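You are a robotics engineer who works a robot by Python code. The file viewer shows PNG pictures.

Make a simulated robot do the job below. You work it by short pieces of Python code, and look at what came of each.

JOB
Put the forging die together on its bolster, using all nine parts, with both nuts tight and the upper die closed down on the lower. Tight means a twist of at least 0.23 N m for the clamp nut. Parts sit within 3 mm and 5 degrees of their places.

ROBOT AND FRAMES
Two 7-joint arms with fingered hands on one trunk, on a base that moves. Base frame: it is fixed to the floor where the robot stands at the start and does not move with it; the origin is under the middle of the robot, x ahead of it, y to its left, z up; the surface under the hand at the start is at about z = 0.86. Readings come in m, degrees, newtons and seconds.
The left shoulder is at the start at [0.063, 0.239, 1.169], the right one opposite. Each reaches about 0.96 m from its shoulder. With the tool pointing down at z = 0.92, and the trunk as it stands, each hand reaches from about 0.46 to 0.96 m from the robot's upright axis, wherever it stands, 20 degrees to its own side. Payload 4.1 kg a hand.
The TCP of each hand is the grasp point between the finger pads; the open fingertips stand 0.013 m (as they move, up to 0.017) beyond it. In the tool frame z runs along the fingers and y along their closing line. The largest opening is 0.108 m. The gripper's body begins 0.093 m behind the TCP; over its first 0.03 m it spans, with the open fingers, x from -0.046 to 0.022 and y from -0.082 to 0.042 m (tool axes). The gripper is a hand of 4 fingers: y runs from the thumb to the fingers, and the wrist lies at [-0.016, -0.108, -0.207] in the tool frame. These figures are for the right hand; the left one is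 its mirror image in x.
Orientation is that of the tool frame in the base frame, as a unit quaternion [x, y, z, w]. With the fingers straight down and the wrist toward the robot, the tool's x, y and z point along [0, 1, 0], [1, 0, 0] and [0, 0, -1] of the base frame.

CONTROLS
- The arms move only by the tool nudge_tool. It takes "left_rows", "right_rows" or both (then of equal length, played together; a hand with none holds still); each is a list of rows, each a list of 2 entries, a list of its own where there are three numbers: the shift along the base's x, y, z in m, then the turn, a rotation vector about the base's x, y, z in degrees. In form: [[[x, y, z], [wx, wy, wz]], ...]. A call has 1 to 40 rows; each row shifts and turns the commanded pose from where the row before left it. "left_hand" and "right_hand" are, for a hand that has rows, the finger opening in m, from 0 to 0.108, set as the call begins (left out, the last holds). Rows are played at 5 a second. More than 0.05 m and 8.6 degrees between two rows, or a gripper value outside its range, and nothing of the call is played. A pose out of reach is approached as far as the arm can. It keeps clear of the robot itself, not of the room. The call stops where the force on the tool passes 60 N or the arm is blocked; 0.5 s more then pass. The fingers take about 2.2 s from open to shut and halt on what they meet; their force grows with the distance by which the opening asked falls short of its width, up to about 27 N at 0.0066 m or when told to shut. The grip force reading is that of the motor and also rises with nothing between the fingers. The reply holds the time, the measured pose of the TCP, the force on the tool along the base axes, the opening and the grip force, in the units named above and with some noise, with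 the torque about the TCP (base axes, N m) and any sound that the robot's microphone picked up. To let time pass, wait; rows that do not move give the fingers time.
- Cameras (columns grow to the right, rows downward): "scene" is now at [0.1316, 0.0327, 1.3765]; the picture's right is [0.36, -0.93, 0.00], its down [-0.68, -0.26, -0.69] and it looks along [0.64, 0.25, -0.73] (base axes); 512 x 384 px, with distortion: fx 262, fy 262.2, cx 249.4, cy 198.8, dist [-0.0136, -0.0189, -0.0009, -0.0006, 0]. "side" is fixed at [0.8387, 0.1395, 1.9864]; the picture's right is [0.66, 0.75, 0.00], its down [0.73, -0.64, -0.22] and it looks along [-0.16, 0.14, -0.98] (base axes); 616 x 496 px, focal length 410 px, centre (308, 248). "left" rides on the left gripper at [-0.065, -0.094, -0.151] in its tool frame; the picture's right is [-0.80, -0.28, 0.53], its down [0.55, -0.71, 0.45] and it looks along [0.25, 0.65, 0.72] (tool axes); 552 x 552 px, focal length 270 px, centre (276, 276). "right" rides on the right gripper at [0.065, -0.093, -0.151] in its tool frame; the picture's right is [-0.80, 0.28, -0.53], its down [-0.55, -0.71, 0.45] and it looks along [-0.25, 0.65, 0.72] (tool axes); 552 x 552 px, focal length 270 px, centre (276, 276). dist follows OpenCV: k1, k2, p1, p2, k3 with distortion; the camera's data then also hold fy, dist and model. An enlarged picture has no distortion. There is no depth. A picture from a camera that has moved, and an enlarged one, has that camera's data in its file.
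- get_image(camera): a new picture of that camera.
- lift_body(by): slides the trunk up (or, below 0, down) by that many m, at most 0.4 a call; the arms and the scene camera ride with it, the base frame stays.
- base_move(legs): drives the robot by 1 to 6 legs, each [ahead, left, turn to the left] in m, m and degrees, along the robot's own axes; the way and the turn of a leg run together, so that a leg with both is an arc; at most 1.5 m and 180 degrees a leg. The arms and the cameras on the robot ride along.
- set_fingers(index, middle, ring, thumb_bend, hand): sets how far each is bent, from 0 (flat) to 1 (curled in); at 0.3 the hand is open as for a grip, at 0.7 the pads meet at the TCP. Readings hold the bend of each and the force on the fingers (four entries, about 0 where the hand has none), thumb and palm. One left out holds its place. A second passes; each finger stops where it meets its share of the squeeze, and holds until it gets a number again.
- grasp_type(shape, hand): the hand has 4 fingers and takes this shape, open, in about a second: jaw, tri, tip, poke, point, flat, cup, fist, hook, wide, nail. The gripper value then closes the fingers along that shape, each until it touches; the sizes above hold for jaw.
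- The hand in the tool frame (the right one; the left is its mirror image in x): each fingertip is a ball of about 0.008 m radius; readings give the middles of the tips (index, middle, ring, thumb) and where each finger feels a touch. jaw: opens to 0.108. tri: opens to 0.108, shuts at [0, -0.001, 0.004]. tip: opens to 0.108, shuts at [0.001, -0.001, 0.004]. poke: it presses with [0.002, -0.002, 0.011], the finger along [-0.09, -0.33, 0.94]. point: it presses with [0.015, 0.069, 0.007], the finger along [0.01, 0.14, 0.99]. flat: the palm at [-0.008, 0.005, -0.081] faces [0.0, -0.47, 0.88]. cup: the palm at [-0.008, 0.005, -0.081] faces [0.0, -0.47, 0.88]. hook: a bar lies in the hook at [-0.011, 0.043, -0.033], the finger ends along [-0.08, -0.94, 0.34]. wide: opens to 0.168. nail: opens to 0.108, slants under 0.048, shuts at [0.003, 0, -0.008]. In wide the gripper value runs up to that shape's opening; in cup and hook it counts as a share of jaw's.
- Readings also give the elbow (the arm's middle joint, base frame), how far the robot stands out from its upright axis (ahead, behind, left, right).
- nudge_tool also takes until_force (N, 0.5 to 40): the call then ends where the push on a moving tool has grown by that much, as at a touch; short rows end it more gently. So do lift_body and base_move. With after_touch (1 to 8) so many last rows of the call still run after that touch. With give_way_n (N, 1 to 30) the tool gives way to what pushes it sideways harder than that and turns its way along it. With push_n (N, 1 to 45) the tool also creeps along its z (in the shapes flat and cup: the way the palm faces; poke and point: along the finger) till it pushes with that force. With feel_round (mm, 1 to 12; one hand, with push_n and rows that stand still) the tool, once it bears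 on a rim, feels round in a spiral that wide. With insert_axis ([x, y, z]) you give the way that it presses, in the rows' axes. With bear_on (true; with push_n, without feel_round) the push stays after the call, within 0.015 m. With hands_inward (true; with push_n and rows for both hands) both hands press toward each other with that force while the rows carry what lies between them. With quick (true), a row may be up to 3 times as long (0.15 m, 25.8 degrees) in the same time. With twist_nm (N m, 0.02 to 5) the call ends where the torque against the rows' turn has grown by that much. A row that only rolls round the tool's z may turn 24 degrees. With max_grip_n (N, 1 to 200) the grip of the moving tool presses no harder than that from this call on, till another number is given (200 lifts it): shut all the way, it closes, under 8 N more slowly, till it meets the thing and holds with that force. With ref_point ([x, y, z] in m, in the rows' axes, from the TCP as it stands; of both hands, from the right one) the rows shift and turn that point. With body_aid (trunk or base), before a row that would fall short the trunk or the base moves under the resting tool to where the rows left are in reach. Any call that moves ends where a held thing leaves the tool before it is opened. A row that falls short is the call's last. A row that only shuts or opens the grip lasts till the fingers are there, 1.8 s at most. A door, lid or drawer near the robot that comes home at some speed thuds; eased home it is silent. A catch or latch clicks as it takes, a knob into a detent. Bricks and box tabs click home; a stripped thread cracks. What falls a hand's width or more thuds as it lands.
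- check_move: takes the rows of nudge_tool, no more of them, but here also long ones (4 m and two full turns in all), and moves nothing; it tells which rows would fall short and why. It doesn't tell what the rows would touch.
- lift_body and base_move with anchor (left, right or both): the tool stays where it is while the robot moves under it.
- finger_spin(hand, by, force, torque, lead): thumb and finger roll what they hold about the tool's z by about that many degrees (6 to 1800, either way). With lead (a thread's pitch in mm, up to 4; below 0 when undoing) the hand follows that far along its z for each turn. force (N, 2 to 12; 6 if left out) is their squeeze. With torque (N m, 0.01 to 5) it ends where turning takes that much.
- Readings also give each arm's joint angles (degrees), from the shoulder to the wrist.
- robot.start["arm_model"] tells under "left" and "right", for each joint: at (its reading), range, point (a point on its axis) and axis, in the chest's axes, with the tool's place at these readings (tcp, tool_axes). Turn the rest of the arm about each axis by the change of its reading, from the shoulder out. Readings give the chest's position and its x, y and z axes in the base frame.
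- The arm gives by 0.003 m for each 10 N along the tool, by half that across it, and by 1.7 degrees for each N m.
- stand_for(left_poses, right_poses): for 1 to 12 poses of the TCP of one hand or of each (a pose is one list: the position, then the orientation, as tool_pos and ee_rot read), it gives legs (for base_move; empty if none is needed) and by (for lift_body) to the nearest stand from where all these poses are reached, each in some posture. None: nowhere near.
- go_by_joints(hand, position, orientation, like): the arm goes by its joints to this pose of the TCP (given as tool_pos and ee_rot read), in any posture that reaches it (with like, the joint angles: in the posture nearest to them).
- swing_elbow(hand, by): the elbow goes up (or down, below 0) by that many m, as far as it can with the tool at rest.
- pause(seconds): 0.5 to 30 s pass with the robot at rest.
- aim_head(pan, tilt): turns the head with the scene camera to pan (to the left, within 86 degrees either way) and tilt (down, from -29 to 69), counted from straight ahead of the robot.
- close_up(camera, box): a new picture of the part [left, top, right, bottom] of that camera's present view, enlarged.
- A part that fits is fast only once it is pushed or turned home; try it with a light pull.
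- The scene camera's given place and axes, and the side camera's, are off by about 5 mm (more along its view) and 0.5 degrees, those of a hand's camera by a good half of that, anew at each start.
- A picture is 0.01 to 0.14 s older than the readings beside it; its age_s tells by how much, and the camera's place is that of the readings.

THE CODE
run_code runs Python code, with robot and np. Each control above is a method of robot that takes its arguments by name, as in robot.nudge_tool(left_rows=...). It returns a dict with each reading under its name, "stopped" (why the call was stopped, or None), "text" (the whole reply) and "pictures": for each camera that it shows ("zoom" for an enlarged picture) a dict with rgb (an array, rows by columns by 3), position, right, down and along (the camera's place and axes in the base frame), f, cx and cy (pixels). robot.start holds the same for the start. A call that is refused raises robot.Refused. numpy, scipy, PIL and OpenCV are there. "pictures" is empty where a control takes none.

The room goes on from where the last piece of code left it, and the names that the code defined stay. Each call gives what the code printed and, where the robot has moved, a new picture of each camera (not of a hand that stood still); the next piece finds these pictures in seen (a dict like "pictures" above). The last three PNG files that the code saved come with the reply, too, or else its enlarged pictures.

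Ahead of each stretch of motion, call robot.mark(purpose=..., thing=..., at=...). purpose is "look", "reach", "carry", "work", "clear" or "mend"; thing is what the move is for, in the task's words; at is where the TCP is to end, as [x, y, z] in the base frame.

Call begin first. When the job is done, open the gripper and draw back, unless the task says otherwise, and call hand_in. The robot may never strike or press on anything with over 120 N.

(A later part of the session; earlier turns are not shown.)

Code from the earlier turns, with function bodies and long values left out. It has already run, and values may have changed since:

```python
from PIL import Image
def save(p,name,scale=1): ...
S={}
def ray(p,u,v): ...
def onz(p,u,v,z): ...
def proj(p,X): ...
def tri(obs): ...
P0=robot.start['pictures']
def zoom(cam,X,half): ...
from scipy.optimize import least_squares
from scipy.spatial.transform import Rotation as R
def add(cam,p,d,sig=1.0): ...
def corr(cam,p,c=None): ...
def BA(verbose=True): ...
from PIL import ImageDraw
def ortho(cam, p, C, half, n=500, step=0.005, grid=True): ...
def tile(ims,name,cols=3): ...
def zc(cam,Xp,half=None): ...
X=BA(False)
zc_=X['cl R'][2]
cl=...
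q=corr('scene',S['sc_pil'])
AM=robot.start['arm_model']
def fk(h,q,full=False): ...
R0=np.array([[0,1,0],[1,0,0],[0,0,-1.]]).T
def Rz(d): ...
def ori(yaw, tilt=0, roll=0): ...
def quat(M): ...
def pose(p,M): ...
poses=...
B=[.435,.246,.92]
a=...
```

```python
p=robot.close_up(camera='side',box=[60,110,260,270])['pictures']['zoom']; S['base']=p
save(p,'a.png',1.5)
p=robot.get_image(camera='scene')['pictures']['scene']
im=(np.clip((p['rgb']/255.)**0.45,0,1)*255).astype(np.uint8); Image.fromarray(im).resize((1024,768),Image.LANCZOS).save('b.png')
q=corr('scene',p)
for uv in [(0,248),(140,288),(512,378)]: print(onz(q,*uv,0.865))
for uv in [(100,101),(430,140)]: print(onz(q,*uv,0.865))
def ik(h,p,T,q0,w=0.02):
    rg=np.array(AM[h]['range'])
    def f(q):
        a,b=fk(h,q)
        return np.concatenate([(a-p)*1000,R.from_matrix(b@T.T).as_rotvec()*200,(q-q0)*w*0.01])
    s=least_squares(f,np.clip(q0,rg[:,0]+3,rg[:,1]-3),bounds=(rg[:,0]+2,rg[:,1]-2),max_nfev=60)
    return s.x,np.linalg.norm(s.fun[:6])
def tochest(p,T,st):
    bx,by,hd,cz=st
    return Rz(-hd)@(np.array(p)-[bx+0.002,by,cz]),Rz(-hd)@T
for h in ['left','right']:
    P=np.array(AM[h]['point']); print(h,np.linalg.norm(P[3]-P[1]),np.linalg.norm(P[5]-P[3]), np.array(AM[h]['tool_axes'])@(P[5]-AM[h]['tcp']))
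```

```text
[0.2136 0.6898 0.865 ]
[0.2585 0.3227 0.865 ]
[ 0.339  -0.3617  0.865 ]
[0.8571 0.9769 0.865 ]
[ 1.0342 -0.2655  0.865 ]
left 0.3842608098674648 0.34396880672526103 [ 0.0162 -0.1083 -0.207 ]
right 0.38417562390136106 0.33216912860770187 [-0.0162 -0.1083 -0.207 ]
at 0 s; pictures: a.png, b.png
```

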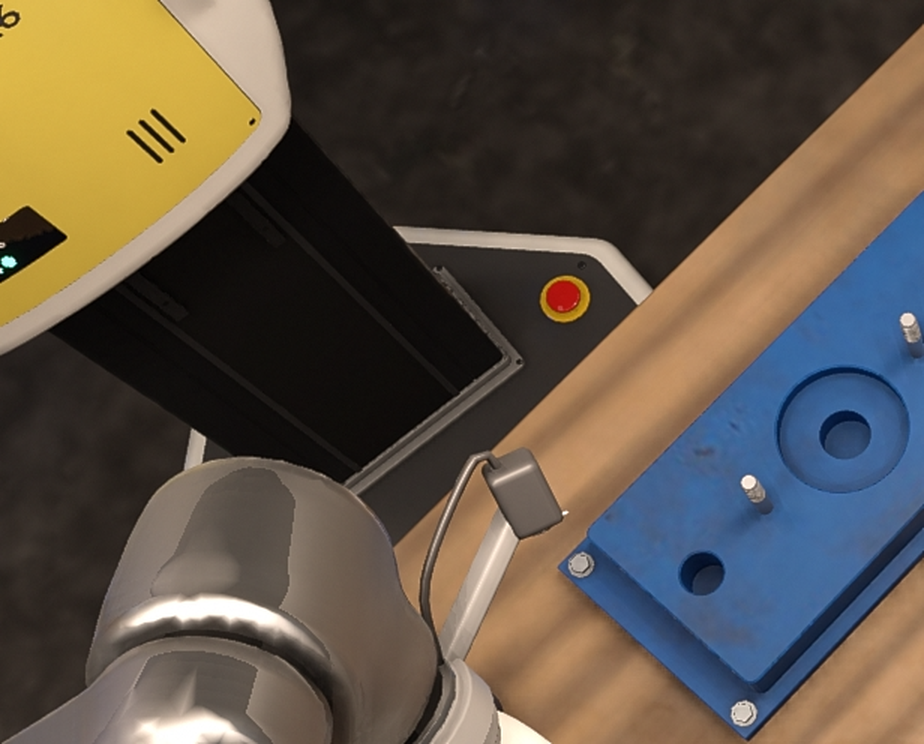

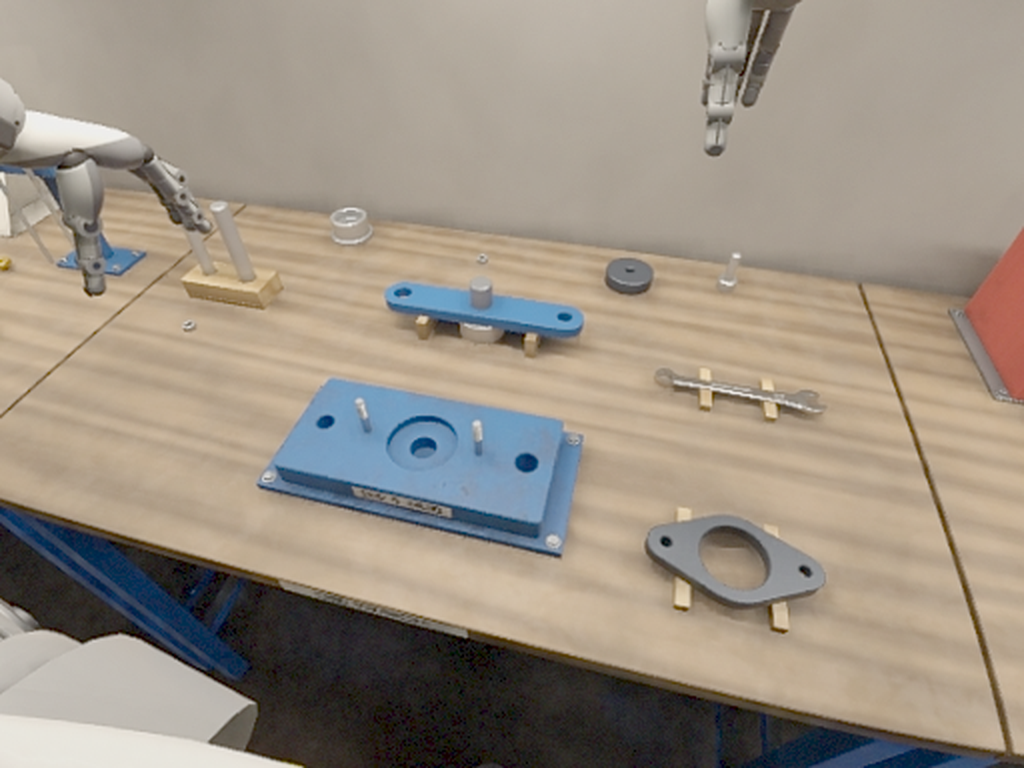

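```python
def rel(p,T,st):
    bx,by,hd,dz=st
    return Rz(-hd)@(np.array(p)-[bx,by,dz]),Rz(-hd)@T
st=(0.06,0.21,7,0.0)
tests=[('ej','right',[.926,-.0515,.915],[7,-5]),('ejup','right',[.926,-.0515,1.0],[7]),('disc','right',[.885,.10,.88],[7,20]),('clamp','right',[.427,-.096,.89],[7]),
('nutfar','right',[.858,.349,.87],[7,37]),('nutfar','left',[.858,.349,.87],[7,-23]),('die','left',[.853,.607,.895],[7]),('pil','left',[.627,.725,1.0],[7]),('pil','left',[.627,.725,1.07],[7]),('nutnear','left',[.533,.694,.87],[7]),
('up','left',[.68,.276,.94],[7,97,-83,-113,67]),('up','right',[.68,.276,.94],[7,97,-83,127,-53]),
('B','right',[.435,.246,.92],[7,37,67,97,-23]),('B','left',[.435,.246,.92],[7,-23,-53,-83,37]),('Bhi','right',[.435,.246,1.11],[7,37,97,-83,127,-53,157]),('Bhi','left',[.435,.246,1.11],[7,-23,-83,97,-113,67,-143]),
('pilR','left',[.45,.127,1.07],[7,-23,-53]),('pilL','left',[.42,.364,1.07],[7,-23,-53])]
q0={h:np.array(robot.start[h+'_joint angles']) for h in ['left','right']}
qn={'left':np.array([20,50,20,100,80,-60,30.]),'right':np.array([20,50,-20,100,-80,60,-30.])}
for n,h,p,yaws in tests:
    for y in yaws:
        pp,TT=rel(p,ori(y),st)
        a=robot.stand_for(**{h+'_poses':[pose(pp,TT)]})
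        q,e=ik(h,pp-[.0038,.0027,1.1681],TT,qn[h])
        print(n,h,y,a.get('legs'),a.get('by'),np.round(q),round(e,2))
```

```text
ej right 7 [[0.075, 0.0, 0.0]] 0.0 [  73.   55.  -72.   49.  -95.   47. -169.] 0.0
ej right -5 [[0.075, 0.0, 0.0]] 0.0 [  69.   53.  -60.   52. -114.   57. -151.] 0.0
ejup right 7 [[0.075, 0.0, 0.0]] 0.0 [  79.   58.  -71.   50.  -93.   55. -169.] 0.0
disc right 7 [[0.075, 0.0, 0.0]] 0.0 [  74.   46.  -71.   62. -115.   53. -142.] 0.0
disc right 20 [[0.075, 0.0, 0.0]] 0.0 [  74.   48.  -75.   59. -100.   45. -162.] 0.0
clamp right 7 [] 0.1 [ -64.  104.   43.  142. -129.   44. -113.] 16.55
nutfar right 7 [[0.075, 0.075, 0.0]] 0.0 [  82.   16.  -71.   42. -124.   59. -130.] 0.0
nutfar right 37 [[0.075, 0.075, 0.0]] 0.0 [  84.   21.  -86.   41.  -90.   41. -170.] 5.34
nutfar left 7 [[0.075, -0.075, 0.0]] 0.0 [ 65.  21. -57.  70.  33. -72.  59.] 0.0
nutfar left -23 [[0.15, 0.0, 0.0]] 0.0 [ 61.  21. -46.  69.  46. -65.  19.] 0.0
die left 7 [[0.15, 0.0, 0.0]] 0.0 [ 53.  33. -28.  69.  35. -73.  27.] 0.0
pil left 7 [] 0.0 [ 31.  73. -18. 115.  60. -77.  40.] 0.0
pil left 7 [] 0.0 [ 39.  77. -19. 114.  68. -81.  39.] 0.0
nutnear left 7 [] 0.0 [  3.  59.  -7. 129.  41. -77.  38.] 0.0
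up left 7 [] 0.0 [ 67.  30. -66. 113.  37. -98.  87.] 0.0
up left 97 [[0.15, 0.0, 0.0]] 0.0 [ 108.   15. -104.   82.  107.  -98.  170.] 0.0
up left -83 [[0.0, -0.075, 0.0]] 0.0 [ 57.  26. -37.  98.  78. -85. -23.] 0.0
up left -113 [[0.075, 0.0, 0.0]] 0.0 [ 67.  26. -43.  83.  99. -91. -55.] 0.0
up left 67 [[0.0, -0.075, 0.0]] 0.0 [  88.   22.  -82.   98.   71. -113.  150.] 0.0
up right 7 [] 0.0 [  85.   39.  -75.   99. -125.   80.  -99.] 0.0
up right 97 [] 0.0 [ 86.  45. -92.  79. -49.  47. 123.] 0.0
up right -83 [[0.0, 0.075, 0.0]] 0.0 [ 96.  18. -89.  61. -96. 111. -32.] 0.0
up right 127 [[0.075, 0.0, 0.0]] 0.0 [ 73.  32. -62.  61. -66.  84.  99.] 0.0
up right -53 [] 0.0 [  96.   24.  -88.   77. -107.  103.  -50.] 0.0
B right 7 [] 0.0 [  86.   29.  -78.  136. -125.  107.  -60.] 0.0
B right 37 [] 0.0 [  82.   41.  -76.  140. -130.   85.  -91.] 0.0
B right 67 [] 0.0 [ 123.   38. -145.  142.  -16.  -33.  135.] 0.67
B right 97 [] 0.0 [ 113.   47. -126.  125.  -71.    5.  164.] 0.0
B right -23 [] 0.0 [  93.   21.  -84.  126. -110.  112.  -29.] 0.0
B left 7 [] 0.0 [  81.   23.  -87.  142.   54. -113.  132.] 39.15
B left -23 [] 0.0 [  42.   19.  -61.  142.   24. -113.   62.] 43.01
B left -53 [] 0.0 [  30.   10.  -41.  142.   38. -113.   21.] 30.53
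B left -83 [] 0.0 [  30.   10.  -31.  142.   60. -113.   -2.] 5.49
B left 37 [] 0.0 [  93.   20.  -90.  142.   75. -113.  170.] 11.35
Bhi right 7 [] 0.0 [100.  36. -54. 130. -99. 113. -70.] 0.0
Bhi right 37 [] 0.0 [  87.   40.  -41.  133. -102.  104. -105.] 0.0
Bhi right 97 [] 0.0 [ 124.   63. -110.  126.  -42.   31.  148.] 0.0
Bhi right -83 [] 0.0 [117.  29. -85. 105. -60. 113.   6.] 0.0
Bhi right 127 [] 0.0 [ 96.  56. -75. 115. -48.  61. 131.] 0.0
Bhi right -53 [] 0.0 [122.  31. -84. 113. -71. 108. -18.] 0.0
Bhi right 157 [] 0.0 [ 88.  43. -64. 105. -48.  84. 111.] 0.0
Bhi left 7 [] 0.0 [ 102.   33.  -58.  142.   92. -113.  129.] 31.67
Bhi left -23 [] 0.0 [  84.   30.  -42.  142.   83. -113.   90.] 42.18
Bhi left -83 [] 0.0 [  62.   20.  -18.  142.   92. -109.   26.] 0.0
Bhi left 97 [] 0.0 [ 159.   18. -113.  117.  153.  -77.  170.] 0.0
Bhi left -113 [] 0.0 [ 71.  35. -30. 132. 113. -89.  -8.] 0.0
Bhi left 67 [] 0.0 [146.  29. -96. 131. 126. -83. 170.] 0.0
Bhi left -143 [] 0.0 [ 75.  30. -33. 121. 127. -97. -35.] 0.0
pilR left 7 [] 0.0 [118.  22. -80. 135.  81. -93. 139.] 0.0
pilR left -23 [] 0.0 [106.  28. -76. 140.  66. -85. 109.] 0.0
pilR left -53 [] 0.0 [ 90.  30. -65. 140.  64. -79.  71.] 0.0
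pilL left 7 [] 0.0 [  88.   48.  -52.  142.   97. -113.  111.] 88.65
pilL left -23 [] 0.0 [  64.   43.  -25.  142.   92. -113.   69.] 85.29
pilL left -53 [] 0.0 [  52.   35.   -9.  142.   98. -113.   37.] 59.84
at 0 s; pictures: scene, side
```

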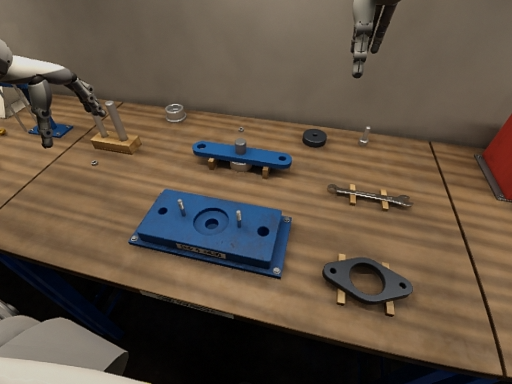

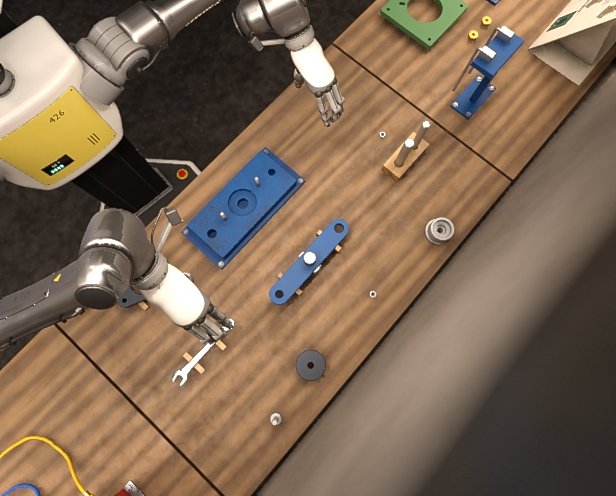

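```python
def ik2(h,p,T,q0,it=80):
    rg=np.array(AM[h]['range']); mid=rg.mean(1); hw=(rg[:,1]-rg[:,0])/2
    q=np.array(q0,float)
    for i in range(it):
        a,b,P,A=fk(h,q,True)
        e=np.concatenate([p-a,R.from_matrix(T@b.T).as_rotvec()*0.2])
        J=np.concatenate([np.cross(A,a-P).T,A.T*0.2])
        Ji=J.T@np.linalg.inv(J@J.T+1e-5*np.eye(6))
        m=np.maximum(hw-np.abs(q-mid),3)
        g=-np.sign(q-mid)*(20/m)**2*0.05
        dq=Ji@e+((np.eye(7)-Ji@J)@g if i<it-8 else 0)
        dq*=min(1,0.2/np.abs(dq).max())
        q=np.clip(q+np.degrees(dq),rg[:,0],rg[:,1])
    a,b=fk(h,q)
    err=np.linalg.norm(a-p)*1000+np.degrees(np.linalg.norm(R.from_matrix(T@b.T).as_rotvec()))
    return q,err,(hw-np.abs(q-mid)).min()
def ev(h,p,y,st,q=None):
    pp,TT=rel(p,ori(y),st)
    q,e,m=ik2(h,pp-[.0038,.0027,1.1681],TT,qn[h] if q is None else q,50)
    return q,e,m
qn={'left':q0['left'].copy(),'right':q0['right'].copy()}
def show(st,tests):
    print('STAND',st)
    for n,h,p,yaws in tests:
        for y in yaws:
            q,e,m=ev(h,p,y,st); print('  ',n,h,y,np.round(q),'err %.1f marg %.0f'%(e,m))
show((0.07,0.12,7,0),[('ej','right',[.926,-.0515,.915],[-10,7]),('disc','right',[.885,.10,.88],[0,15]),('B','right',[.435,.246,.92],[7,30]),('Bhi','right',[.435,.246,1.0],[7,30])])
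show((0.05,0.36,7,0),[('die','left',[.853,.607,.895],[7]),('nf','left',[.858,.349,.87],[7,-23]),('B','left',[.435,.246,.95],[7,-30,-50]),('Bhi','left',[.435,.246,1.02],[-30]),('clamp','right',[.427,-.096,.89],[7]),('B','right',[.435,.246,.94],[7])])
show((-0.08,0.22,7,0),[('clamp','right',[.427,-.096,.89],[7]),('B','right',[.435,.246,.94],[7]),('studL','left',[.428,.311,.96],[37,7,-30,-60]),('studR','left',[.444,.181,.96],[37,7,-30,-60]),('studR','right',[.444,.181,.96],[67,37,7,-30,-60]),('pil','left',[.627,.725,1.0],[7,37]),('nutnear','left',[.533,.694,.87],[7]),('pilR','left',[.45,.127,1.07],[-23]),('pilL','left',[.42,.364,1.07],[7,-23]),
('up','right',[.68,.276,.94],[7,-53,-83,97]),('up','left',[.68,.276,.94],[7,53,-83,97]),('Bhi','right',[.435,.246,1.11],[-83,97,127]),('Bhi','left',[.435,.246,1.11],[-83,-127,97])])
```

```text
STAND (0.07, 0.12, 7, 0)
   ej right -10 [  79.   48.  -76.   56. -114.   58. -131.] err 0.0 marg 41
   ej right 7 [  78.   50.  -77.   54. -101.   49. -154.] err 0.0 marg 18
   disc right 0 [  81.   36.  -80.   59. -118.   58. -124.] err 0.0 marg 46
   disc right 15 [  79.   39.  -79.   59. -109.   49. -144.] err 0.0 marg 28
   B right 7 [ 114.   14.  -96.  122. -113.   82.  -45.] err 0.0 marg 22
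   B right 30 [ 103.   23.  -89.  128. -125.   80.  -69.] err 0.0 marg 16
   Bhi right 7 [ 121.   22.  -90.  122. -103.   81.  -52.] err 0.0 marg 22
   Bhi right 30 [ 110.   29.  -82.  128. -113.   79.  -75.] err 0.0 marg 16
STAND (0.05, 0.36, 7, 0)
   die left 7 [ 64.  32. -56.  74.  40. -70.  53.] err 0.0 marg 45
   nf left 7 [-66. 147.  46. 103.  43. -42. 144.] err 556.8 marg 0
   nf left -23 [ 75.   9. -65.  55.  52. -55.  33.] err 0.0 marg 32
   B left 7 [-61. 147.  79. 144.  63. -88. 164.] err 460.3 marg 0
   B left -30 [-63. 147.  69. 144.  35. -67. 128.] err 385.5 marg 0
   B left -50 [-63. 147.  64. 144.  24. -48. 115.] err 313.8 marg 0
   Bhi left -30 [-56. 147.  78. 144.  52. -60. 120.] err 314.9 marg 0
   clamp right 7 [  40.  128.  -84.  129. -121.    8. -134.] err 0.0 marg 15
   B right 7 [ 105.   58. -102.  144. -127.   81.  -56.] err 79.6 marg 0
STAND (-0.08, 0.22, 7, 0)
   clamp right 7 [  49.  100.  -64.  129. -125.   46. -118.] err 0.0 marg 15
   B right 7 [  95.   44.  -87.  120. -122.   81.  -78.] err 0.0 marg 24
   studL left 37 [-66. 147.  69. 136.  69. -80. 154.] err 236.2 marg 0
   studL left 7 [-63. 147.  59. 137.  48. -62. 132.] err 186.5 marg 0
   studL left -30 [ 56.  42. -55. 137.  46. -88.  57.] err 0.0 marg 7
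   studL left -60 [ 57.  46. -51. 131.  66. -72.  22.] err 0.0 marg 13
   studR left 37 [-64. 147.  76. 133.  77. -85. 165.] err 380.7 marg 0
   studR left 7 [-65. 147.  70. 135.  55. -72. 140.] err 338.5 marg 0
   studR left -30 [-66. 147.  63. 130.  38. -44. 109.] err 281.2 marg 0
   studR left -60 [ 68.  31. -62. 121.  59. -71.  33.] err 0.0 marg 23
   studR right 67 [  79.   67.  -78.  114.  -90.   44. -172.] err 6.9 marg 0
   studR right 37 [  76.   63.  -68.  123. -116.   64. -127.] err 0.0 marg 21
   studR right 7 [  90.   56.  -81.  125. -121.   80.  -87.] err 0.0 marg 19
   studR right -30 [ 109.   43. -102.  117. -105.   86.  -47.] err 0.0 marg 27
   studR right -60 [ 114.   36. -111.  105.  -87.   88.  -28.] err 0.0 marg 27
   pil left 7 [ 55.  62. -40.  88.  59. -71.  33.] err 0.0 marg 44
   pil left 37 [-66. 147.  48.  84.  81. -42.  85.] err 105.2 marg 0
   nutnear left 7 [ 32.  64. -36. 108.  45. -66.  45.] err 0.0 marg 36
   pilR left -23 [-59. 147.  80. 127.  65. -54. 100.] err 305.7 marg 0
   pilL left 7 [-57. 147.  71. 136.  69. -64. 109.] err 70.4 marg 0
   pilL left -23 [-62. 147.  73. 134.  69. -46.  75.] err 16.5 marg 0
   up right 7 [  88.   35.  -79.   69. -116.   63. -120.] err 0.0 marg 48
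   up right -53 [  97.   17.  -94.   43. -106.   90.  -75.] err 0.0 marg 25
   up right -83 [  91.    2.  -44.   13. -154.  108.  -70.] err 7.1 marg 7
   up right 97 [  91.    4.  -59.    2.  -70.   86. -172.] err 272.6 marg 0
   up left 7 [-66. 147.  56. 103.  56. -45. 119.] err 416.8 marg 0
   up left 53 [-66. 147.  63. 101.  81. -71. 150.] err 483.1 marg 0
   up left -83 [ 79.  17. -50.  49.  95. -75. -49.] err 0.0 marg 40
   up left 97 [-66. 147.  61.  89. 114. -77. 172.] err 525.7 marg 0
   Bhi right -83 [ 133.   29. -119.   88.  -56.   96.  -29.] err 0.0 marg 19
   Bhi right 97 [  66.   34.  -24.   96.  -89.   98. -172.] err 52.6 marg 0
   Bhi right 127 [  69.   24.  -22.   81.  -84.  112. -172.] err 101.4 marg 0
   Bhi left -83 [-62. 147.  86. 110. 134. -41. -22.] err 151.8 marg 0
   Bhi left -127 [-66. 147.  92.  93. 153. -70. -72.] err 224.2 marg 0
   Bhi left 97 [-43. 147.  73. 108. 132. -88. 172.] err 295.4 marg 0
at 0 s; pictures: none, as the robot has not moved
```

```python
qn={'left':np.array([65,35,-58,110,50,-80,50.]),'right':np.array([90,44,-82,110,-120,75,-85.])}
def scan(h,p,st,y0,label='',step=10):
    q,e,m=ev(h,p,y0,st); out={y0:(e,m,q)}
    for s in (step,-step):
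        qq=q.copy(); y=y0
        while abs(y-y0)<260:
            y+=s; qq,e,m=ev(h,p,y,st,qq)
            if e>1: break
            out[y]=(e,m,qq)
    print(label,h,st,' '.join('%d:%d'%(y,out[y][1]) for y in sorted(out) if out[y][0]<1))
    return out
for st in [(-0.08,0.22,7,0),(0.0,0.22,7,0),(0.0,0.33,7,0),(0.0,0.33,7,0.1)]:
    for h,y0 in [('left',-43),('right',7)]:
        scan(h,[.68,.276,.95],st,y0,'up ',15); scan(h,[.435,.246,1.11],st,y0,'Bhi',15)
```

```text
up  left (-0.08, 0.22, 7, 0) -88:37 -73:45 -58:49 -43:50 -28:50 -13:46 2:39 17:33 32:28 47:27 62:24 77:20
Bhi left (-0.08, 0.22, 7, 0) -253:1 -238:3 -223:8 -208:8 -193:9 -178:11 -163:15 -148:21 -133:27 -118:34 -103:35 -88:28 -73:22 -58:17 -43:14 -28:12 -13:12 2:12 17:15 32:19 47:25 62:21 77:17 92:14 107:9
up  right (-0.08, 0.22, 7, 0) -68:21 -53:28 -38:34 -23:40 -8:47 7:52 22:33 37:9
Bhi right (-0.08, 0.22, 7, 0) -263:36 -248:46 -233:47 -218:38 -203:30 -188:22 -173:17 -158:14 -143:12 -128:12 -113:14 -98:16 -83:19 -68:22 -53:25 -38:27 -23:30 -8:31 7:28 22:27 37:28 52:24 67:3
up  left (0.0, 0.22, 7, 0) -133:18 -118:27 -103:37 -88:46 -73:53 -58:49 -43:44 -28:42 -13:40 2:34 17:30 32:28 47:28 62:27 77:24 92:19 107:15 122:7
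Bhi left (0.0, 0.22, 7, 0) -268:0 -253:9 -238:12 -223:12 -208:12 -193:13 -178:16 -163:21 -148:26 -133:31 -118:25 -103:19 -88:13 -73:8 -58:4 -43:2 -28:0 -13:0 2:1 17:3 32:8 47:13 62:15 77:13 92:10
up  right (0.0, 0.22, 7, 0) -113:6 -98:13 -83:18 -68:23 -53:28 -38:32 -23:37 -8:42 7:48 22:51 37:29 52:1
Bhi right (0.0, 0.22, 7, 0) -263:27 -248:32 -233:36 -218:41 -203:38 -188:31 -173:25 -158:20 -143:18 -128:17 -113:17 -98:18 -83:20 -68:22 -53:25 -38:27 -23:25 -8:21 7:18 22:16 37:16 52:18 67:17 82:0
up  left (0.0, 0.33, 7, 0) -118:28 -103:37 -88:42 -73:45 -58:46 -43:45 -28:44 -13:40 2:34 17:30 32:29 47:27 62:24 77:17 92:5
Bhi left (0.0, 0.33, 7, 0) -253:7 -238:9 -223:9 -208:9 -193:12 -178:16 -163:22 -148:29 -133:36 -118:33 -103:27 -88:21 -73:16 -58:13 -43:11 -28:10 -13:11 2:14 17:18 32:23 47:20 62:16 77:13 92:9
up  right (0.0, 0.33, 7, 0) -263:52 -248:47 -233:36 -218:26 -203:17 -188:11 -173:7 -158:6 -143:8 -128:11 -113:14 -98:18 -83:22 -68:26 -53:30 -38:33 -23:37 -8:44 7:46 22:43 37:18
Bhi right (0.0, 0.33, 7, 0) -263:23 -248:27 -233:31 -218:34 -203:32 -188:26 -173:22 -158:19 -143:17 -128:17 -113:17 -98:18 -83:20 -68:22 -53:20 -38:16 -23:12 -8:9 7:7 22:7 37:9 52:13 67:5
up  left (0.0, 0.33, 7, 0.1) -118:22 -103:32 -88:38 -73:42 -58:43 -43:41 -28:40 -13:38 2:34 17:28 32:26 47:25 62:19 77:12
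Bhi left (0.0, 0.33, 7, 0.1) -283:0 -268:7 -253:13 -238:14 -223:15 -208:16 -193:19 -178:23 -163:28 -148:35 -133:36 -118:29 -103:23 -88:17 -73:13 -58:11 -43:9 -28:8 -13:9 2:11 17:15 32:15 47:13 62:13 77:11 92:2 107:0
up  right (0.0, 0.33, 7, 0.1) -263:53 -248:51 -233:40 -218:29 -203:20 -188:13 -173:9 -158:9 -143:11 -128:14 -113:17 -98:21 -83:25 -68:28 -53:32 -38:36 -23:41 -8:37 7:37 22:43 37:25
Bhi right (0.0, 0.33, 7, 0.1) -263:20 -248:25 -233:29 -218:32 -203:35 -188:33 -173:29 -158:26 -143:24 -128:23 -113:23 -98:24 -83:25 -68:22 -53:17 -38:12 -23:7 -8:4 7:1 22:1 37:4 52:8 67:3
at 0 s; pictures: none, as the robot has not moved
```

```python
q=corr('side',S['base'])
for z in [0.1,0.2,0.25,0.3,0.4]: print(z,onz(q,505/1.5,357/1.5,z),onz(q,352/1.5,478/1.5,z),onz(q,610/1.5,245/1.5,z))
for z in [0.9,1.0,1.1]: print(z,onz(q,290/1.5,115/1.5,z),onz(q,50/1.5,332/1.5,z),onz(q,200/1.5,235/1.5,z))
F=(0.07,0.19,7,0)
show(F,[('ej','right',[.926,-.0515,.915],[-10,7]),('disc','right',[.885,.10,.88],[0]),('B','right',[.435,.246,.92],[7,-15,-35]),('Bhi','right',[.435,.246,1.0],[7,-15,-35]),
('die','left',[.853,.607,.895],[7,-15,-30]),('nf','left',[.858,.349,.87],[7,-23]),('B','left',[.435,.246,.95],[-60,-80,-100]),('Bhi','left',[.435,.246,1.02],[-60,-80,-100])])
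W=(-0.07,0.27,7,0)
show(W,[('clamp','right',[.427,-.096,.89],[7]),('B','right',[.435,.246,.94],[7]),('studL','left',[.428,.311,.96],[7,-30,-60,-90]),('studR','left',[.444,.181,.96],[7,-30,-60,-90]),('pil','left',[.627,.725,1.0],[7]),('nutnear','left',[.533,.694,.87],[7]),('pilR','left',[.45,.127,1.07],[-23,-50]),('pilL','left',[.42,.364,1.07],[-23,-50]),('up','left',[.68,.276,.94],[52]),('Bhi','left',[.435,.246,1.11],[-128])])
```

```text
0.1 [-0.1635  0.1086  0.1   ] [-0.1619 -0.0917  0.1   ] [-0.191   0.2699  0.1   ]
0.2 [-0.1104  0.1102  0.2   ] [-0.1089 -0.0794  0.2   ] [-0.1364  0.263   0.2   ]
0.25 [-0.0838  0.1111  0.25  ] [-0.0823 -0.0733  0.25  ] [-0.1091  0.2595  0.25  ]
0.3 [-0.0572  0.1119  0.3   ] [-0.0558 -0.0672  0.3   ] [-0.0818  0.256   0.3   ]
0.4 [-0.0041  0.1135  0.4   ] [-0.0027 -0.0549  0.4   ] [-0.0272  0.2491  0.4   ]
0.9 [0.0439 0.1175 0.9   ] [ 0.0652 -0.0771  0.9   ] [0.0732 0.0284 0.9   ]
1.0 [0.1171 0.1195 1.    ] [ 0.1364 -0.0571  1.    ] [0.1438 0.0387 1.    ]
1.1 [0.1904 0.1215 1.1   ] [ 0.2077 -0.0371  1.1   ] [0.2143 0.0489 1.1   ]
STAND (0.07, 0.19, 7, 0)
   ej right -10 [  81.   54.  -85.   56. -104.   51. -136.] err 0.0 marg 36
   ej right 7 [  78.   56.  -83.   54.  -91.   44. -163.] err 0.0 marg 9
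   disc right 0 [  83.   45.  -87.   64. -112.   51. -125.] err 0.0 marg 47
   B right 7 [ 114.   21. -100.  133. -116.   81.  -39.] err 0.0 marg 11
   B right -15 [ 119.   16. -103.  126. -102.   82.  -24.] err 0.0 marg 18
   B right -35 [ 119.   13. -104.  119.  -90.   83.  -14.] err 0.0 marg 25
   Bhi right 7 [ 121.   30.  -92.  134. -105.   81.  -49.] err 0.0 marg 10
   Bhi right -15 [126.  24. -97. 127. -93.  82. -33.] err 0.0 marg 17
   Bhi right -35 [ 128.   21. -100.  120.  -81.   84.  -22.] err 0.0 marg 24
   die left 7 [ 59.  47. -53.  74.  51. -61.  40.] err 0.0 marg 54
   die left -15 [ 61.  48. -52.  69.  70. -55.   8.] err 0.0 marg 60
   die left -30 [ 64.  46. -50.  60.  84. -58. -18.] err 0.0 marg 57
   nf left 7 [ 65.  26. -62.  75.  37. -71.  63.] err 0.0 marg 44
   nf left -23 [ 66.  30. -60.  75.  55. -57.  27.] err 0.0 marg 53
   B left -60 [  37.   25.  -42.  144.   51. -105.   30.] err 63.0 marg 0
   B left -80 [ 38.  27. -36. 144.  68. -99.  12.] err 30.2 marg 0
   B left -100 [ 43.  29. -35. 143.  83. -95.  -6.] err 0.0 marg 1
   Bhi left -60 [  52.   32.  -37.  144.   67. -102.   43.] err 69.9 marg 0
   Bhi left -80 [ 51.  31. -31. 144.  81. -97.  21.] err 32.9 marg 0
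   Bhi left -100 [ 53.  32. -30. 143.  94. -93.   1.] err 0.0 marg 1
STAND (-0.07, 0.27, 7, 0)
   clamp right 7 [  65.  107.  -87.  126. -122.   35. -125.] err 0.0 marg 18
   B right 7 [  96.   52.  -90.  127. -123.   77.  -77.] err 0.0 marg 17
   studL left 7 [ 94.  37. -92. 136.  52. -90. 123.] err 0.0 marg 8
   studL left -30 [ 64.  39. -64. 136.  44. -86.  66.] err 0.0 marg 8
   studL left -60 [ 64.  43. -60. 131.  62. -69.  31.] err 0.0 marg 13
   studL left -90 [ 68.  44. -58. 122.  90. -64.  -9.] err 0.0 marg 22
   studR left 7 [103.  18. -93. 119.  60. -86. 126.] err 0.0 marg 25
   studR left -30 [ 79.  23. -75. 121.  45. -82.  78.] err 0.0 marg 23
   studR left -60 [ 74.  26. -68. 118.  57. -68.  40.] err 0.0 marg 26
   studR left -90 [ 76.  26. -64. 110.  83. -62.  -1.] err 0.0 marg 34
   pil left 7 [ 57.  63. -45.  96.  58. -72.  43.] err 0.0 marg 43
   nutnear left 7 [ 38.  67. -47. 114.  42. -65.  57.] err 0.0 marg 30
   pilR left -23 [100.  21. -74. 114.  62. -81.  88.] err 0.0 marg 30
   pilR left -50 [ 90.  22. -65. 113.  65. -74.  55.] err 0.0 marg 31
   pilL left -23 [  68.   42.  -45.  141.   61. -100.   69.] err 0.0 marg 3
   pilL left -50 [ 69.  51. -45. 137.  75. -79.  40.] err 0.0 marg 7
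   up left 52 [ 93.   7. -87.  59.  64. -94. 117.] err 0.0 marg 21
   Bhi left -128 [ 90.  31. -52.  96. 124. -85. -46.] err 0.0 marg 30
at 0 s; pictures: none, as the robot has not moved
```

```python
q=corr('scene',p)
print('leg foot',onz(q,245/2,672/2,0.0),onz(q,235/2,678/2,0.0))
for W in [(-0.02,0.38,-10,0),(-0.03,0.36,-15,0)]:
  show(W,[('die','left',[.853,.607,.895],[7,-15]),('nf','left',[.858,.349,.87],[-23]),('B','left',[.435,.246,.95],[-30,-50]),('clamp','right',[.427,-.096,.89],[7]),('B','right',[.435,.246,.94],[7]),('Bhi','right',[.435,.246,1.0],[7]),('studL','left',[.428,.311,.96],[-30,-60,-90]),('studR','left',[.444,.181,.96],[-30,-60,-90]),('pil','left',[.627,.725,1.0],[7]),('nutnear','left',[.533,.694,.87],[7]),('pilR','left',[.45,.127,1.07],[-50]),('pilL','left',[.42,.364,1.07],[-50,-80])])
  for h,y0 in [('left',-43),('right',7)]:
        scan(h,[.68,.276,.95],W,y0,'up ',15); scan(h,[.435,.246,1.11],W,y0,'Bhi',15)
```

```text
Traceback (most recent call last):
  File "code17", line 2, in <module>
    q=corr('scene',p)
  File "code7", line 22, in corr
    M=np.stack([p['right'],p['down'],p['along']],1).astype(float)
                ~^^^^^^^^^
TypeError: list indices must be integers or slices, not str
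at 0 s; pictures: none, as the robot has not moved
```

```python
q=corr('scene',P0['scene'])
print('leg foot',onz(q,245/2,672/2,0.0),onz(q,235/2,678/2,0.0))
for W in [(-0.02,0.38,-10,0),(-0.03,0.36,-15,0)]:
  show(W,[('die','left',[.853,.607,.895],[7,-15]),('nf','left',[.858,.349,.87],[-23]),('B','left',[.435,.246,.95],[-30,-50]),('clamp','right',[.427,-.096,.89],[7]),('B','right',[.435,.246,.94],[7]),('Bhi','right',[.435,.246,1.0],[7]),('studL','left',[.428,.311,.96],[-30,-60,-90]),('studR','left',[.444,.181,.96],[-30,-60,-90]),('pil','left',[.627,.725,1.0],[7]),('nutnear','left',[.533,.694,.87],[7]),('pilR','left',[.45,.127,1.07],[-50]),('pilL','left',[.42,.364,1.07],[-50,-80])])
  for h,y0 in [('left',-43),('right',7)]:
        scan(h,[.68,.276,.95],W,y0,'up ',15); scan(h,[.435,.246,1.11],W,y0,'Bhi',15)
```

```text
leg foot [0.2435 0.7461 0.    ] [0.2232 0.7599 0.    ]
STAND (-0.02, 0.38, -10, 0)
   die left 7 [ 58.  49. -52.  74.  44. -67.  55.] err 0.0 marg 48
   die left -15 [ 58.  52. -51.  72.  59. -57.  27.] err 0.0 marg 58
   nf left -23 [ 69.  26. -60.  55.  52. -55.  33.] err 0.0 marg 49
   B left -30 [ 79.  34. -81. 137.  42. -93.  99.] err 0.0 marg 7
   B left -50 [ 65.  33. -67. 136.  41. -88.  68.] err 0.0 marg 8
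   clamp right 7 [  77.   97. -100.  112.  -99.   26. -159.] err 0.0 marg 13
   B right 7 [  94.   51.  -87.  130. -124.   72.  -89.] err 0.0 marg 14
   Bhi right 7 [  99.   55.  -83.  129. -115.   72.  -94.] err 0.0 marg 15
   studL left -30 [  61.   36.  -65.  144.   38. -106.   86.] err 12.3 marg 0
   studL left -60 [  43.   25.  -41.  143.   44. -104.   38.] err 0.0 marg 1
   studL left -90 [ 55.  44. -50. 138.  71. -74.  16.] err 0.0 marg 6
   studR left -30 [ 87.  27. -84. 127.  47. -87. 102.] err 0.0 marg 17
   studR left -60 [ 73.  29. -70. 126.  48. -77.  61.] err 0.0 marg 18
   studR left -90 [ 72.  31. -65. 121.  68. -65.  22.] err 0.0 marg 23
   pil left 7 [ 31.  89. -31. 126.  56. -72.  68.] err 0.0 marg 18
   nutnear left 7 [  7.  80. -29. 138.  30. -74.  79.] err 0.0 marg 6
   pilR left -50 [ 93.  26. -69. 118.  61. -80.  74.] err 0.0 marg 26
   pilL left -50 [  62.   45.  -36.  144.   69. -101.   64.] err 48.1 marg 0
   pilL left -80 [ 56.  42. -25. 144.  84. -95.  29.] err 1.6 marg 0
up  left (-0.02, 0.38, -10, 0) -148:13 -133:24 -118:34 -103:44 -88:52 -73:52 -58:47 -43:44 -28:40 -13:34 2:29 17:28 32:27 47:26 62:25 77:21 92:17 107:6
Bhi left (-0.02, 0.38, -10, 0) -283:0 -268:2 -253:9 -238:10 -223:10 -208:11 -193:15 -178:19 -163:25 -148:32 -133:33 -118:27 -103:20 -88:15 -73:11 -58:8 -43:7 -28:7 -13:8 2:12 17:16 32:22 47:17 62:15 77:11 92:0
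up  right (-0.02, 0.38, -10, 0) -98:14 -83:21 -68:27 -53:33 -38:39 -23:45 -8:52 7:45 22:22
Bhi right (-0.02, 0.38, -10, 0) -263:38 -248:43 -233:40 -218:32 -203:25 -188:20 -173:17 -158:15 -143:15 -128:16 -113:18 -98:20 -83:23 -68:25 -53:27 -38:26 -23:23 -8:20 7:19 22:21 37:23 52:6
STAND (-0.03, 0.36, -15, 0)
   die left 7 [ 53.  57. -49.  76.  46. -65.  54.] err 0.0 marg 50
   die left -15 [ 53.  59. -47.  74.  61. -56.  26.] err 0.0 marg 59
   nf left -23 [ 65.  35. -57.  62.  52. -57.  34.] err 0.0 marg 58
   B left -30 [  60.   35.  -65.  141.   36. -106.   86.] err 0.0 marg 3
   B left -50 [  47.   29.  -49.  140.   37. -103.   54.] err 0.0 marg 4
   clamp right 7 [  80.   87.  -98.  110. -103.   29. -152.] err 0.0 marg 20
   B right 7 [  96.   42.  -87.  123. -123.   70.  -91.] err 0.0 marg 21
   Bhi right 7 [ 101.   46.  -83.  123. -114.   70.  -96.] err 0.0 marg 21
   studL left -30 [  55.   43.  -60.  144.   38. -107.   84.] err 47.5 marg 0
   studL left -60 [  38.   33.  -35.  144.   47. -104.   38.] err 22.5 marg 0
   studL left -90 [ 38.  35. -27. 141.  70. -96.   9.] err 0.0 marg 3
   studR left -30 [ 84.  35. -83. 133.  46. -89. 102.] err 0.0 marg 11
   studR left -60 [ 67.  37. -66. 132.  47. -80.  60.] err 0.0 marg 12
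   studR left -90 [ 67.  40. -61. 126.  68. -66.  23.] err 0.0 marg 18
   pil left 7 [ 14. 103. -23. 125.  60. -58.  71.] err 0.0 marg 19
   nutnear left 7 [ -6.  97. -28. 136.  27. -57.  92.] err 0.0 marg 8
   pilR left -50 [ 90.  35. -68. 124.  62. -81.  75.] err 0.0 marg 20
   pilL left -50 [  55.   54.  -27.  144.   72. -100.   62.] err 71.1 marg 0
   pilL left -80 [ 50.  52. -18. 144.  88. -92.  27.] err 20.2 marg 0
up  left (-0.03, 0.36, -15, 0) -163:8 -148:18 -133:26 -118:34 -103:44 -88:52 -73:47 -58:42 -43:39 -28:38 -13:33 2:29 17:27 32:27 47:26 62:23 77:18 92:14 107:10 122:5
Bhi left (-0.03, 0.36, -15, 0) -283:0 -268:8 -253:11 -238:11 -223:11 -208:13 -193:15 -178:20 -163:25 -148:31 -133:28 -118:22 -103:16 -88:11 -73:7 -58:4 -43:3 -28:2 -13:3 2:6 17:10 32:16 47:16 62:14 77:11 92:0
up  right (-0.03, 0.36, -15, 0) -83:15 -68:25 -53:31 -38:36 -23:41 -8:45 7:40 22:17
Bhi right (-0.03, 0.36, -15, 0) -263:44 -248:48 -233:39 -218:31 -203:24 -188:19 -173:15 -158:14 -143:14 -128:15 -113:17 -98:20 -83:23 -68:26 -53:28 -38:31 -23:29 -8:27 7:26 22:27 37:25 52:5
at 0 s; pictures: none, as the robot has not moved
```

```python
from scipy.spatial.transform import Slerp
LAST=dict(robot.start)
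def upd(r,show=None):
    LAST.update({k:v for k,v in r.items() if k!='pictures'})
    if show:
        h=show
        M=R.from_quat(r[h+'_ee_rot']).as_matrix()
        yaw=np.degrees(np.arctan2(M[1,1],M[0,1]))
        print('t',r['t'],'stop',r['stopped'],h,'pos',r[h+'_tool_pos'],'yaw %.1f'%yaw,'z',np.round(M[:,2],3),'F',r[h+'_wrist_force'],'M',r[h+'_moment'],'open',r[h+'_opening'],'grip',r[h+'_grasp_force'],'q',r[h+'_joint angles'])
    return r
def cur(h): return np.array(LAST[h+'_tool_pos']),R.from_quat(LAST[h+'_ee_rot']).as_matrix()
def mkrows(p0,M0,wps,v=0.04,w=7.5,blend=0.03,ease=True,n=None):
    Ps=[np.array(p0,float)];Ms=[M0]
    for p_,M_ in wps: Ps.append(np.array(p_,float)); Ms.append(Ms[-1] if M_ is None else M_)
    # dense polyline with rounded corners
    K=len(Ps)-1; s=np.linspace(0,K,200*K+1)
    D=np.stack([np.interp(s,np.arange(K+1),np.array(Ps)[:,i]) for i in range(3)],1)
    for k in range(1,K):
        la=np.linalg.norm(Ps[k]-Ps[k-1]);lb=np.linalg.norm(Ps[k+1]-Ps[k])
        if min(la,lb)<1e-5: continue
        fa=min(0.5,blend/la);fb=min(0.5,blend/lb)
        A=Ps[k]+(Ps[k-1]-Ps[k])*fa;B_=Ps[k]+(Ps[k+1]-Ps[k])*fb
        m=(s>=k-fa)&(s<=k+fb); t=np.where(s[m]<k,0.5*(s[m]-k+fa)/fa,0.5+0.5*(s[m]-k)/fb)[:,None]
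        D[m]=(1-t)**2*A+2*t*(1-t)*Ps[k]+t**2*B_
    sl=Slerp(np.arange(K+1),R.from_matrix(np.array(Ms))); RR=sl(s)
    c=np.maximum(np.linalg.norm(np.diff(D,axis=0),axis=1)/v,np.degrees((RR[1:]*RR[:-1].inv()).magnitude())/w)+1e-9
    c=np.concatenate([[0],np.cumsum(c)]); L=c[-1]
    N=n or max(1,int(np.ceil(L+(2 if ease and L>1 else 0))))
    wt=np.ones(N)
    if ease and N>=5: wt[0]=.35;wt[1]=.75;wt[-2]=.7;wt[-1]=.3
    elif ease and N>=3: wt[0]=.6;wt[-1]=.5
    u=np.concatenate([[0],np.cumsum(wt)])/wt.sum()*L
    si=np.clip(np.interp(u,c,s),0,K); Pp=np.stack([np.interp(si,s,D[:,i]) for i in range(3)],1); Rr=sl(si)
    return [[(Pp[i+1]-Pp[i]).tolist(),np.degrees((Rr[i+1]*Rr[i].inv()).as_rotvec()).tolist()] for i in range(N)]
def rows(h,wps,**k): return mkrows(*cur(h),wps,**k)
Z=[[0,0,0],[0,0,0]]
def chk(h,rw): 
    r=robot.check_move(**{h+'_rows':rw}); print(len(rw),'rows:',r['text']); return r
def go(h,rw,hand=None,**k):
    a={h+'_rows':rw}
    if hand is not None: a[h+'_hand']=hand
    return upd(robot.nudge_tool(**a,**k),h)
robot.mark(purpose='reach',thing='ejector pin',at=[0.926,-0.0515,0.915])
d=Rz(-3.5)@np.array([0.065,0.165,0])
r=upd(robot.base_move(legs=[[float(d[0]),float(d[1]),7.0]]),'right'); print(r['text'])
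```

```text
t 2.1 stop None right pos [0.714, 0.2816, 1.2007] yaw 7.0 z [-0.003 -0.003 -1.   ] F [-0.3, 0.1, 0.6] M [0.01, -0.01, -0.01] open 0.1079 grip 0.1 q [104.9, 35.9, -61.7, 76.7, -108.1, 92.8, -118.9]
t: 2.1
left_tool_pos: [0.4245, 0.7302, 1.0958]
left_ee_rot: [0.662, 0.749, -0.001, 0.0]
left_wrist_force: [-0.4, -0.7, 0.8]
left_moment: [-0.01, 0.01, -0.03]
left_opening: 0.1074
left_grasp_force: 0.0
left_shape: jaw
left_bend: [0.3, 0.3, 0.3, 0.3]
left_finger forces: [0.0, 0.0, 0.0, 0.0, 0.0, 0.0]
left_fingertips: [[-0.0086, 0.0611, 0.0044], [0.0098, 0.0614, 0.005], [0.0284, 0.0621, 0.0006], [0.007, -0.0611, 0.002]]
left_joint angles: [-18.7, 80.1, 47.2, 133.1, 83.6, -85.8, 31.6]
left_elbow: [0.0198, 0.7864, 1.1276]
right_tool_pos: [0.714, 0.2816, 1.2007]
right_ee_rot: [0.663, 0.749, -0.002, 0.0]
right_wrist_force: [-0.3, 0.1, 0.6]
right_moment: [0.01, -0.01, -0.01]
right_opening: 0.1079
right_grasp_force: 0.1
right_shape: jaw
right_bend: [0.3, 0.3, 0.3, 0.3]
right_finger forces: [0.1, 0.1, 0.1, 0.0, 0.1, 0.1]
right_fingertips: [[0.0085, 0.0621, 0.0031], [-0.0099, 0.062, 0.0045], [-0.0284, 0.0616, -0.0001], [-0.0063, -0.0607, 0.0018]]
right_joint angles: [104.9, 35.9, -61.7, 76.7, -108.1, 92.8, -118.9]
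right_elbow: [0.5452, -0.0685, 1.327]
trunk travel left (down, up): [-0.675, 0.265]
robot x, y, heading: [0.068, 0.1696, 7.0]
stands out: [0.739, 0.289, 0.694, 0.364]
chest position: [0.0689, 0.1699, 1.168]
chest axes: [[0.9925, 0.1223, -0.0031], [-0.1223, 0.9925, -0.0018], [0.0029, 0.0022, 1.0]]
head pan, tilt: [21.2, 46.3]
at 2 s; pictures: scene, right, left, side
```

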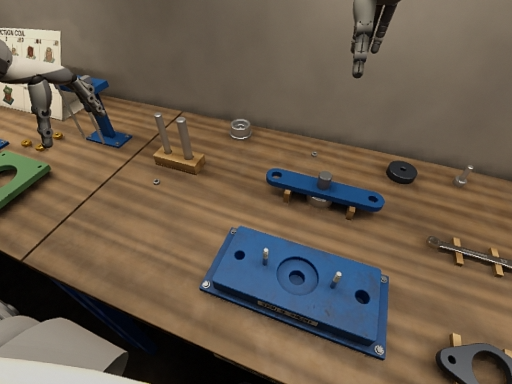

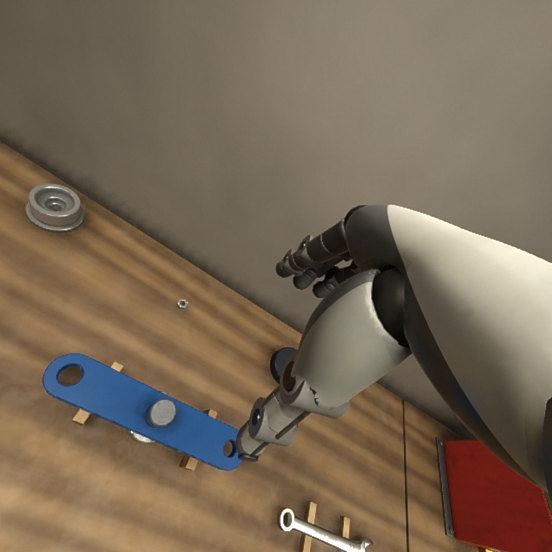

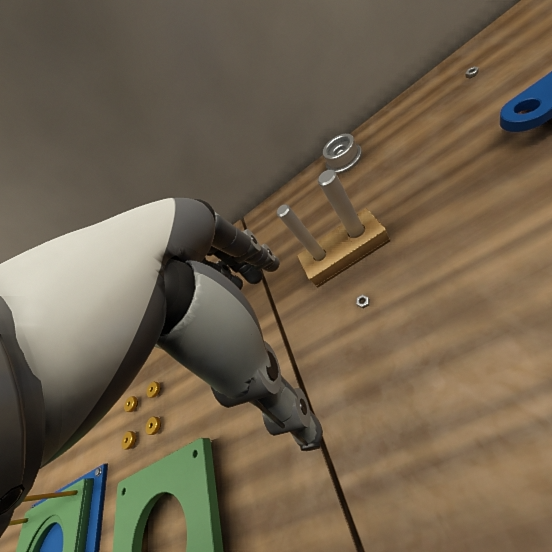

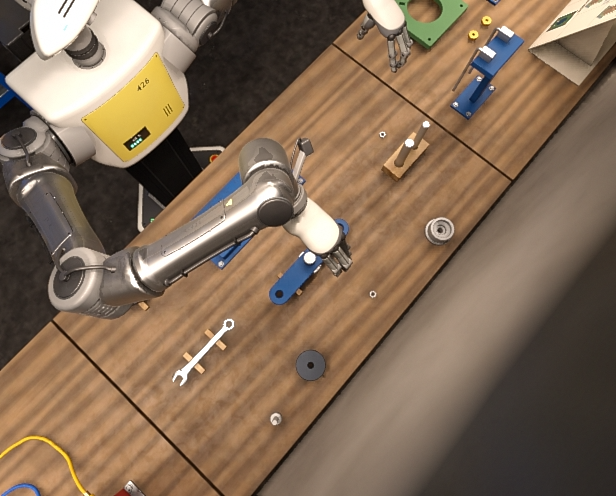

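```python
OFF=-0.5
from scipy.ndimage import map_coordinates, gaussian_filter
def fitc(cam,p,C,r,band=0.002,fixr=False,sector=None,pol=0):
    q=corr(cam,p); img=gaussian_filter(p['rgb'].astype(float),(0.8,0.8,0)); C=np.array(C,float).copy()
    th=np.linspace(0,2*np.pi,120,endpoint=False)
    if sector is not None: th=np.radians(np.linspace(sector[0],sector[1],120))
    U=np.stack([np.cos(th),np.sin(th),0*th],1)
    def grad(C,rr):
        Pq=C+U[:,None,:]*rr[None,:,None]; uv=proj(q,Pq.reshape(-1,3))+OFF
        I=np.stack([map_coordinates(img[...,c],[uv[:,1],uv[:,0]],order=1,mode='nearest') for c in range(3)],-1).reshape(len(th),len(rr),3)
        I=np.log(I+20); g=np.gradient(I,axis=1)
        G=np.linalg.norm(g,axis=2) if pol==0 else np.maximum(pol*g.sum(2),0)
        return G
    # coarse search
    best=(-1,None)
    for dx in np.arange(-band,band+1e-9,band/6):
        for dy in np.arange(-band,band+1e-9,band/6):
            c=C+[dx,dy,0]; G=grad(c,r+np.linspace(-.0004,.0004,5)); s=np.sqrt(G.max(1)).mean()
            if s>best[0]: best=(s,c)
    C=best[1]; rf=r
    for b in (0.0007,0.0005):
        rr=rf+np.linspace(-b,b,21); G=grad(C,rr); k=G.argmax(1); wgt=np.sqrt(G.max(1)/G.max())*((k>0)&(k<20))
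        E=C[:2]+U[:,:2]*rr[k][:,None]
        s=least_squares(lambda x:wgt*(np.linalg.norm(E-x[:2],axis=1)-(r if fixr else x[2]))*1000,[C[0],C[1],rf],loss='cauchy',f_scale=0.1,x_scale=1e-3)
        C[:2]=s.x[:2]; rf=r if fixr else s.x[2]
    return C,rf
def circ(im,C0,half,C,r,col=(255,255,0)):
    n=im.width; d=ImageDraw.Draw(im); s=(n-1)/2/half
    for t in np.linspace(0,2*np.pi,36,endpoint=False):
        x=(n-1)/2-(C[1]-C0[1]+r*np.sin(t))*s; y=(n-1)/2-(C[0]-C0[0]+r*np.cos(t))*s
        d.ellipse([x-1,y-1,x+1,y+1],fill=col)
RAD={'recess':.04,'hole L':.0115,'hole R':.014,'up L':.014,'up R':.0115,'disc':.0088,'stud L':.004,'stud R':.004,'ej top':.0055,'pil big':.0105,'pil small':.008,'up shank':.0146,'die':.0305,'nut far':.0053,'nut near':.0053,'cl L':.0068,'cl R':.0068}
PEND=[]
def survey(lst,name='a.png',cols=4,n=300,band=0.002):
    global PEND; PEND=[]; ims=[]
    for it in lst:
        cam,k=it[:2]; kw=it[2] if len(it)>2 else {}
        C0=X[k]; r=RAD[k]
        p_=robot.get_image(camera=cam)['pictures'][cam]; H,W=p_['rgb'].shape[:2]
        th=np.linspace(0,6.28,16); uv=proj(corr(cam,p_),C0+np.stack([np.cos(th),np.sin(th),0*th],1)*(r+0.005))
        half=max(W/12,np.ptp(uv[:,0])/2,np.ptp(uv[:,1])/2*W/H)
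        z=zc(cam,C0,half); C,rf=fitc(cam,z,C0,r,band,**kw)
        hf=r+0.005; im=ortho(cam,z,C0,hf,n,grid=False); circ(im,C0,hf,C,rf)
        ImageDraw.Draw(im).text((3,3),'%d %s %s'%(len(PEND),cam,k),fill=(255,255,0)); ims.append(im)
        PEND.append((cam,z,k,proj(corr(cam,z),C)[0]))
        print(len(PEND)-1,cam,k,'d',np.round((C-C0)[:2]*1000,2),'r %.2f'%(rf*1000))
    tile(ims,name,cols)
def accept(skip=(),sig=1.0):
    for i,(cam,z,k,uv) in enumerate(PEND):
        if i not in skip: add(cam,z,{k:tuple(uv)},sig)
X['pil small']=np.array([0.6271,0.7247,1.0203]); X['cl L']=cl['L']
survey([('scene',k) for k in ['recess','hole L','hole R','stud L','stud R','up L','up R','up shank','disc','ej top','die','pil big','pil small','cl L']]+[('right',k) for k in ['up L','up shank','die','nut far']]+[('left',k) for k in ['pil big','pil small','die','nut near','up L','nut far']],cols=6,n=240)
```

```text
0 scene recess d [-0.42 -0.58] r 39.60
1 scene hole L d [0.75 0.51] r 11.12
2 scene hole R d [ 0.45 -1.09] r 13.86
3 scene stud L d [0.59 0.11] r 4.12
4 scene stud R d [ 1.27 -0.93] r 4.10
5 scene up L d [ 0.64 -1.1 ] r 13.40
6 scene up R d [ 0.78 -0.38] r 11.01
7 scene up shank d [-0.64 -1.  ] r 14.87
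8 scene disc d [ 1.8  -1.31] r 8.85
9 scene ej top d [-0.97 -1.2 ] r 5.49
10 scene die d [-2.16 -1.74] r 30.70
11 scene pil big d [-1.32  0.47] r 10.36
12 scene pil small d [-1.14 -0.57] r 8.27
13 scene cl L d [ 0.09 -1.21] r 6.56
14 right up L d [ 0.6  -0.68] r 14.21
15 right up shank d [ 1.17 -1.51] r 14.56
16 right die d [-1.75 -2.  ] r 30.10
17 right nut far d [ 1.47 -0.5 ] r 5.14
18 left pil big d [-0.7 -0.6] r 10.74
19 left pil small d [-0.56 -1.18] r 8.19
20 left die d [-1.28 -0.4 ] r 30.42
21 left nut near d [2.47 1.24] r 5.19
22 left up L d [ 2.3  -1.16] r 14.08
23 left nut far d [ 2.73 -0.76] r 5.05
at 2 s; pictures: a.png
```

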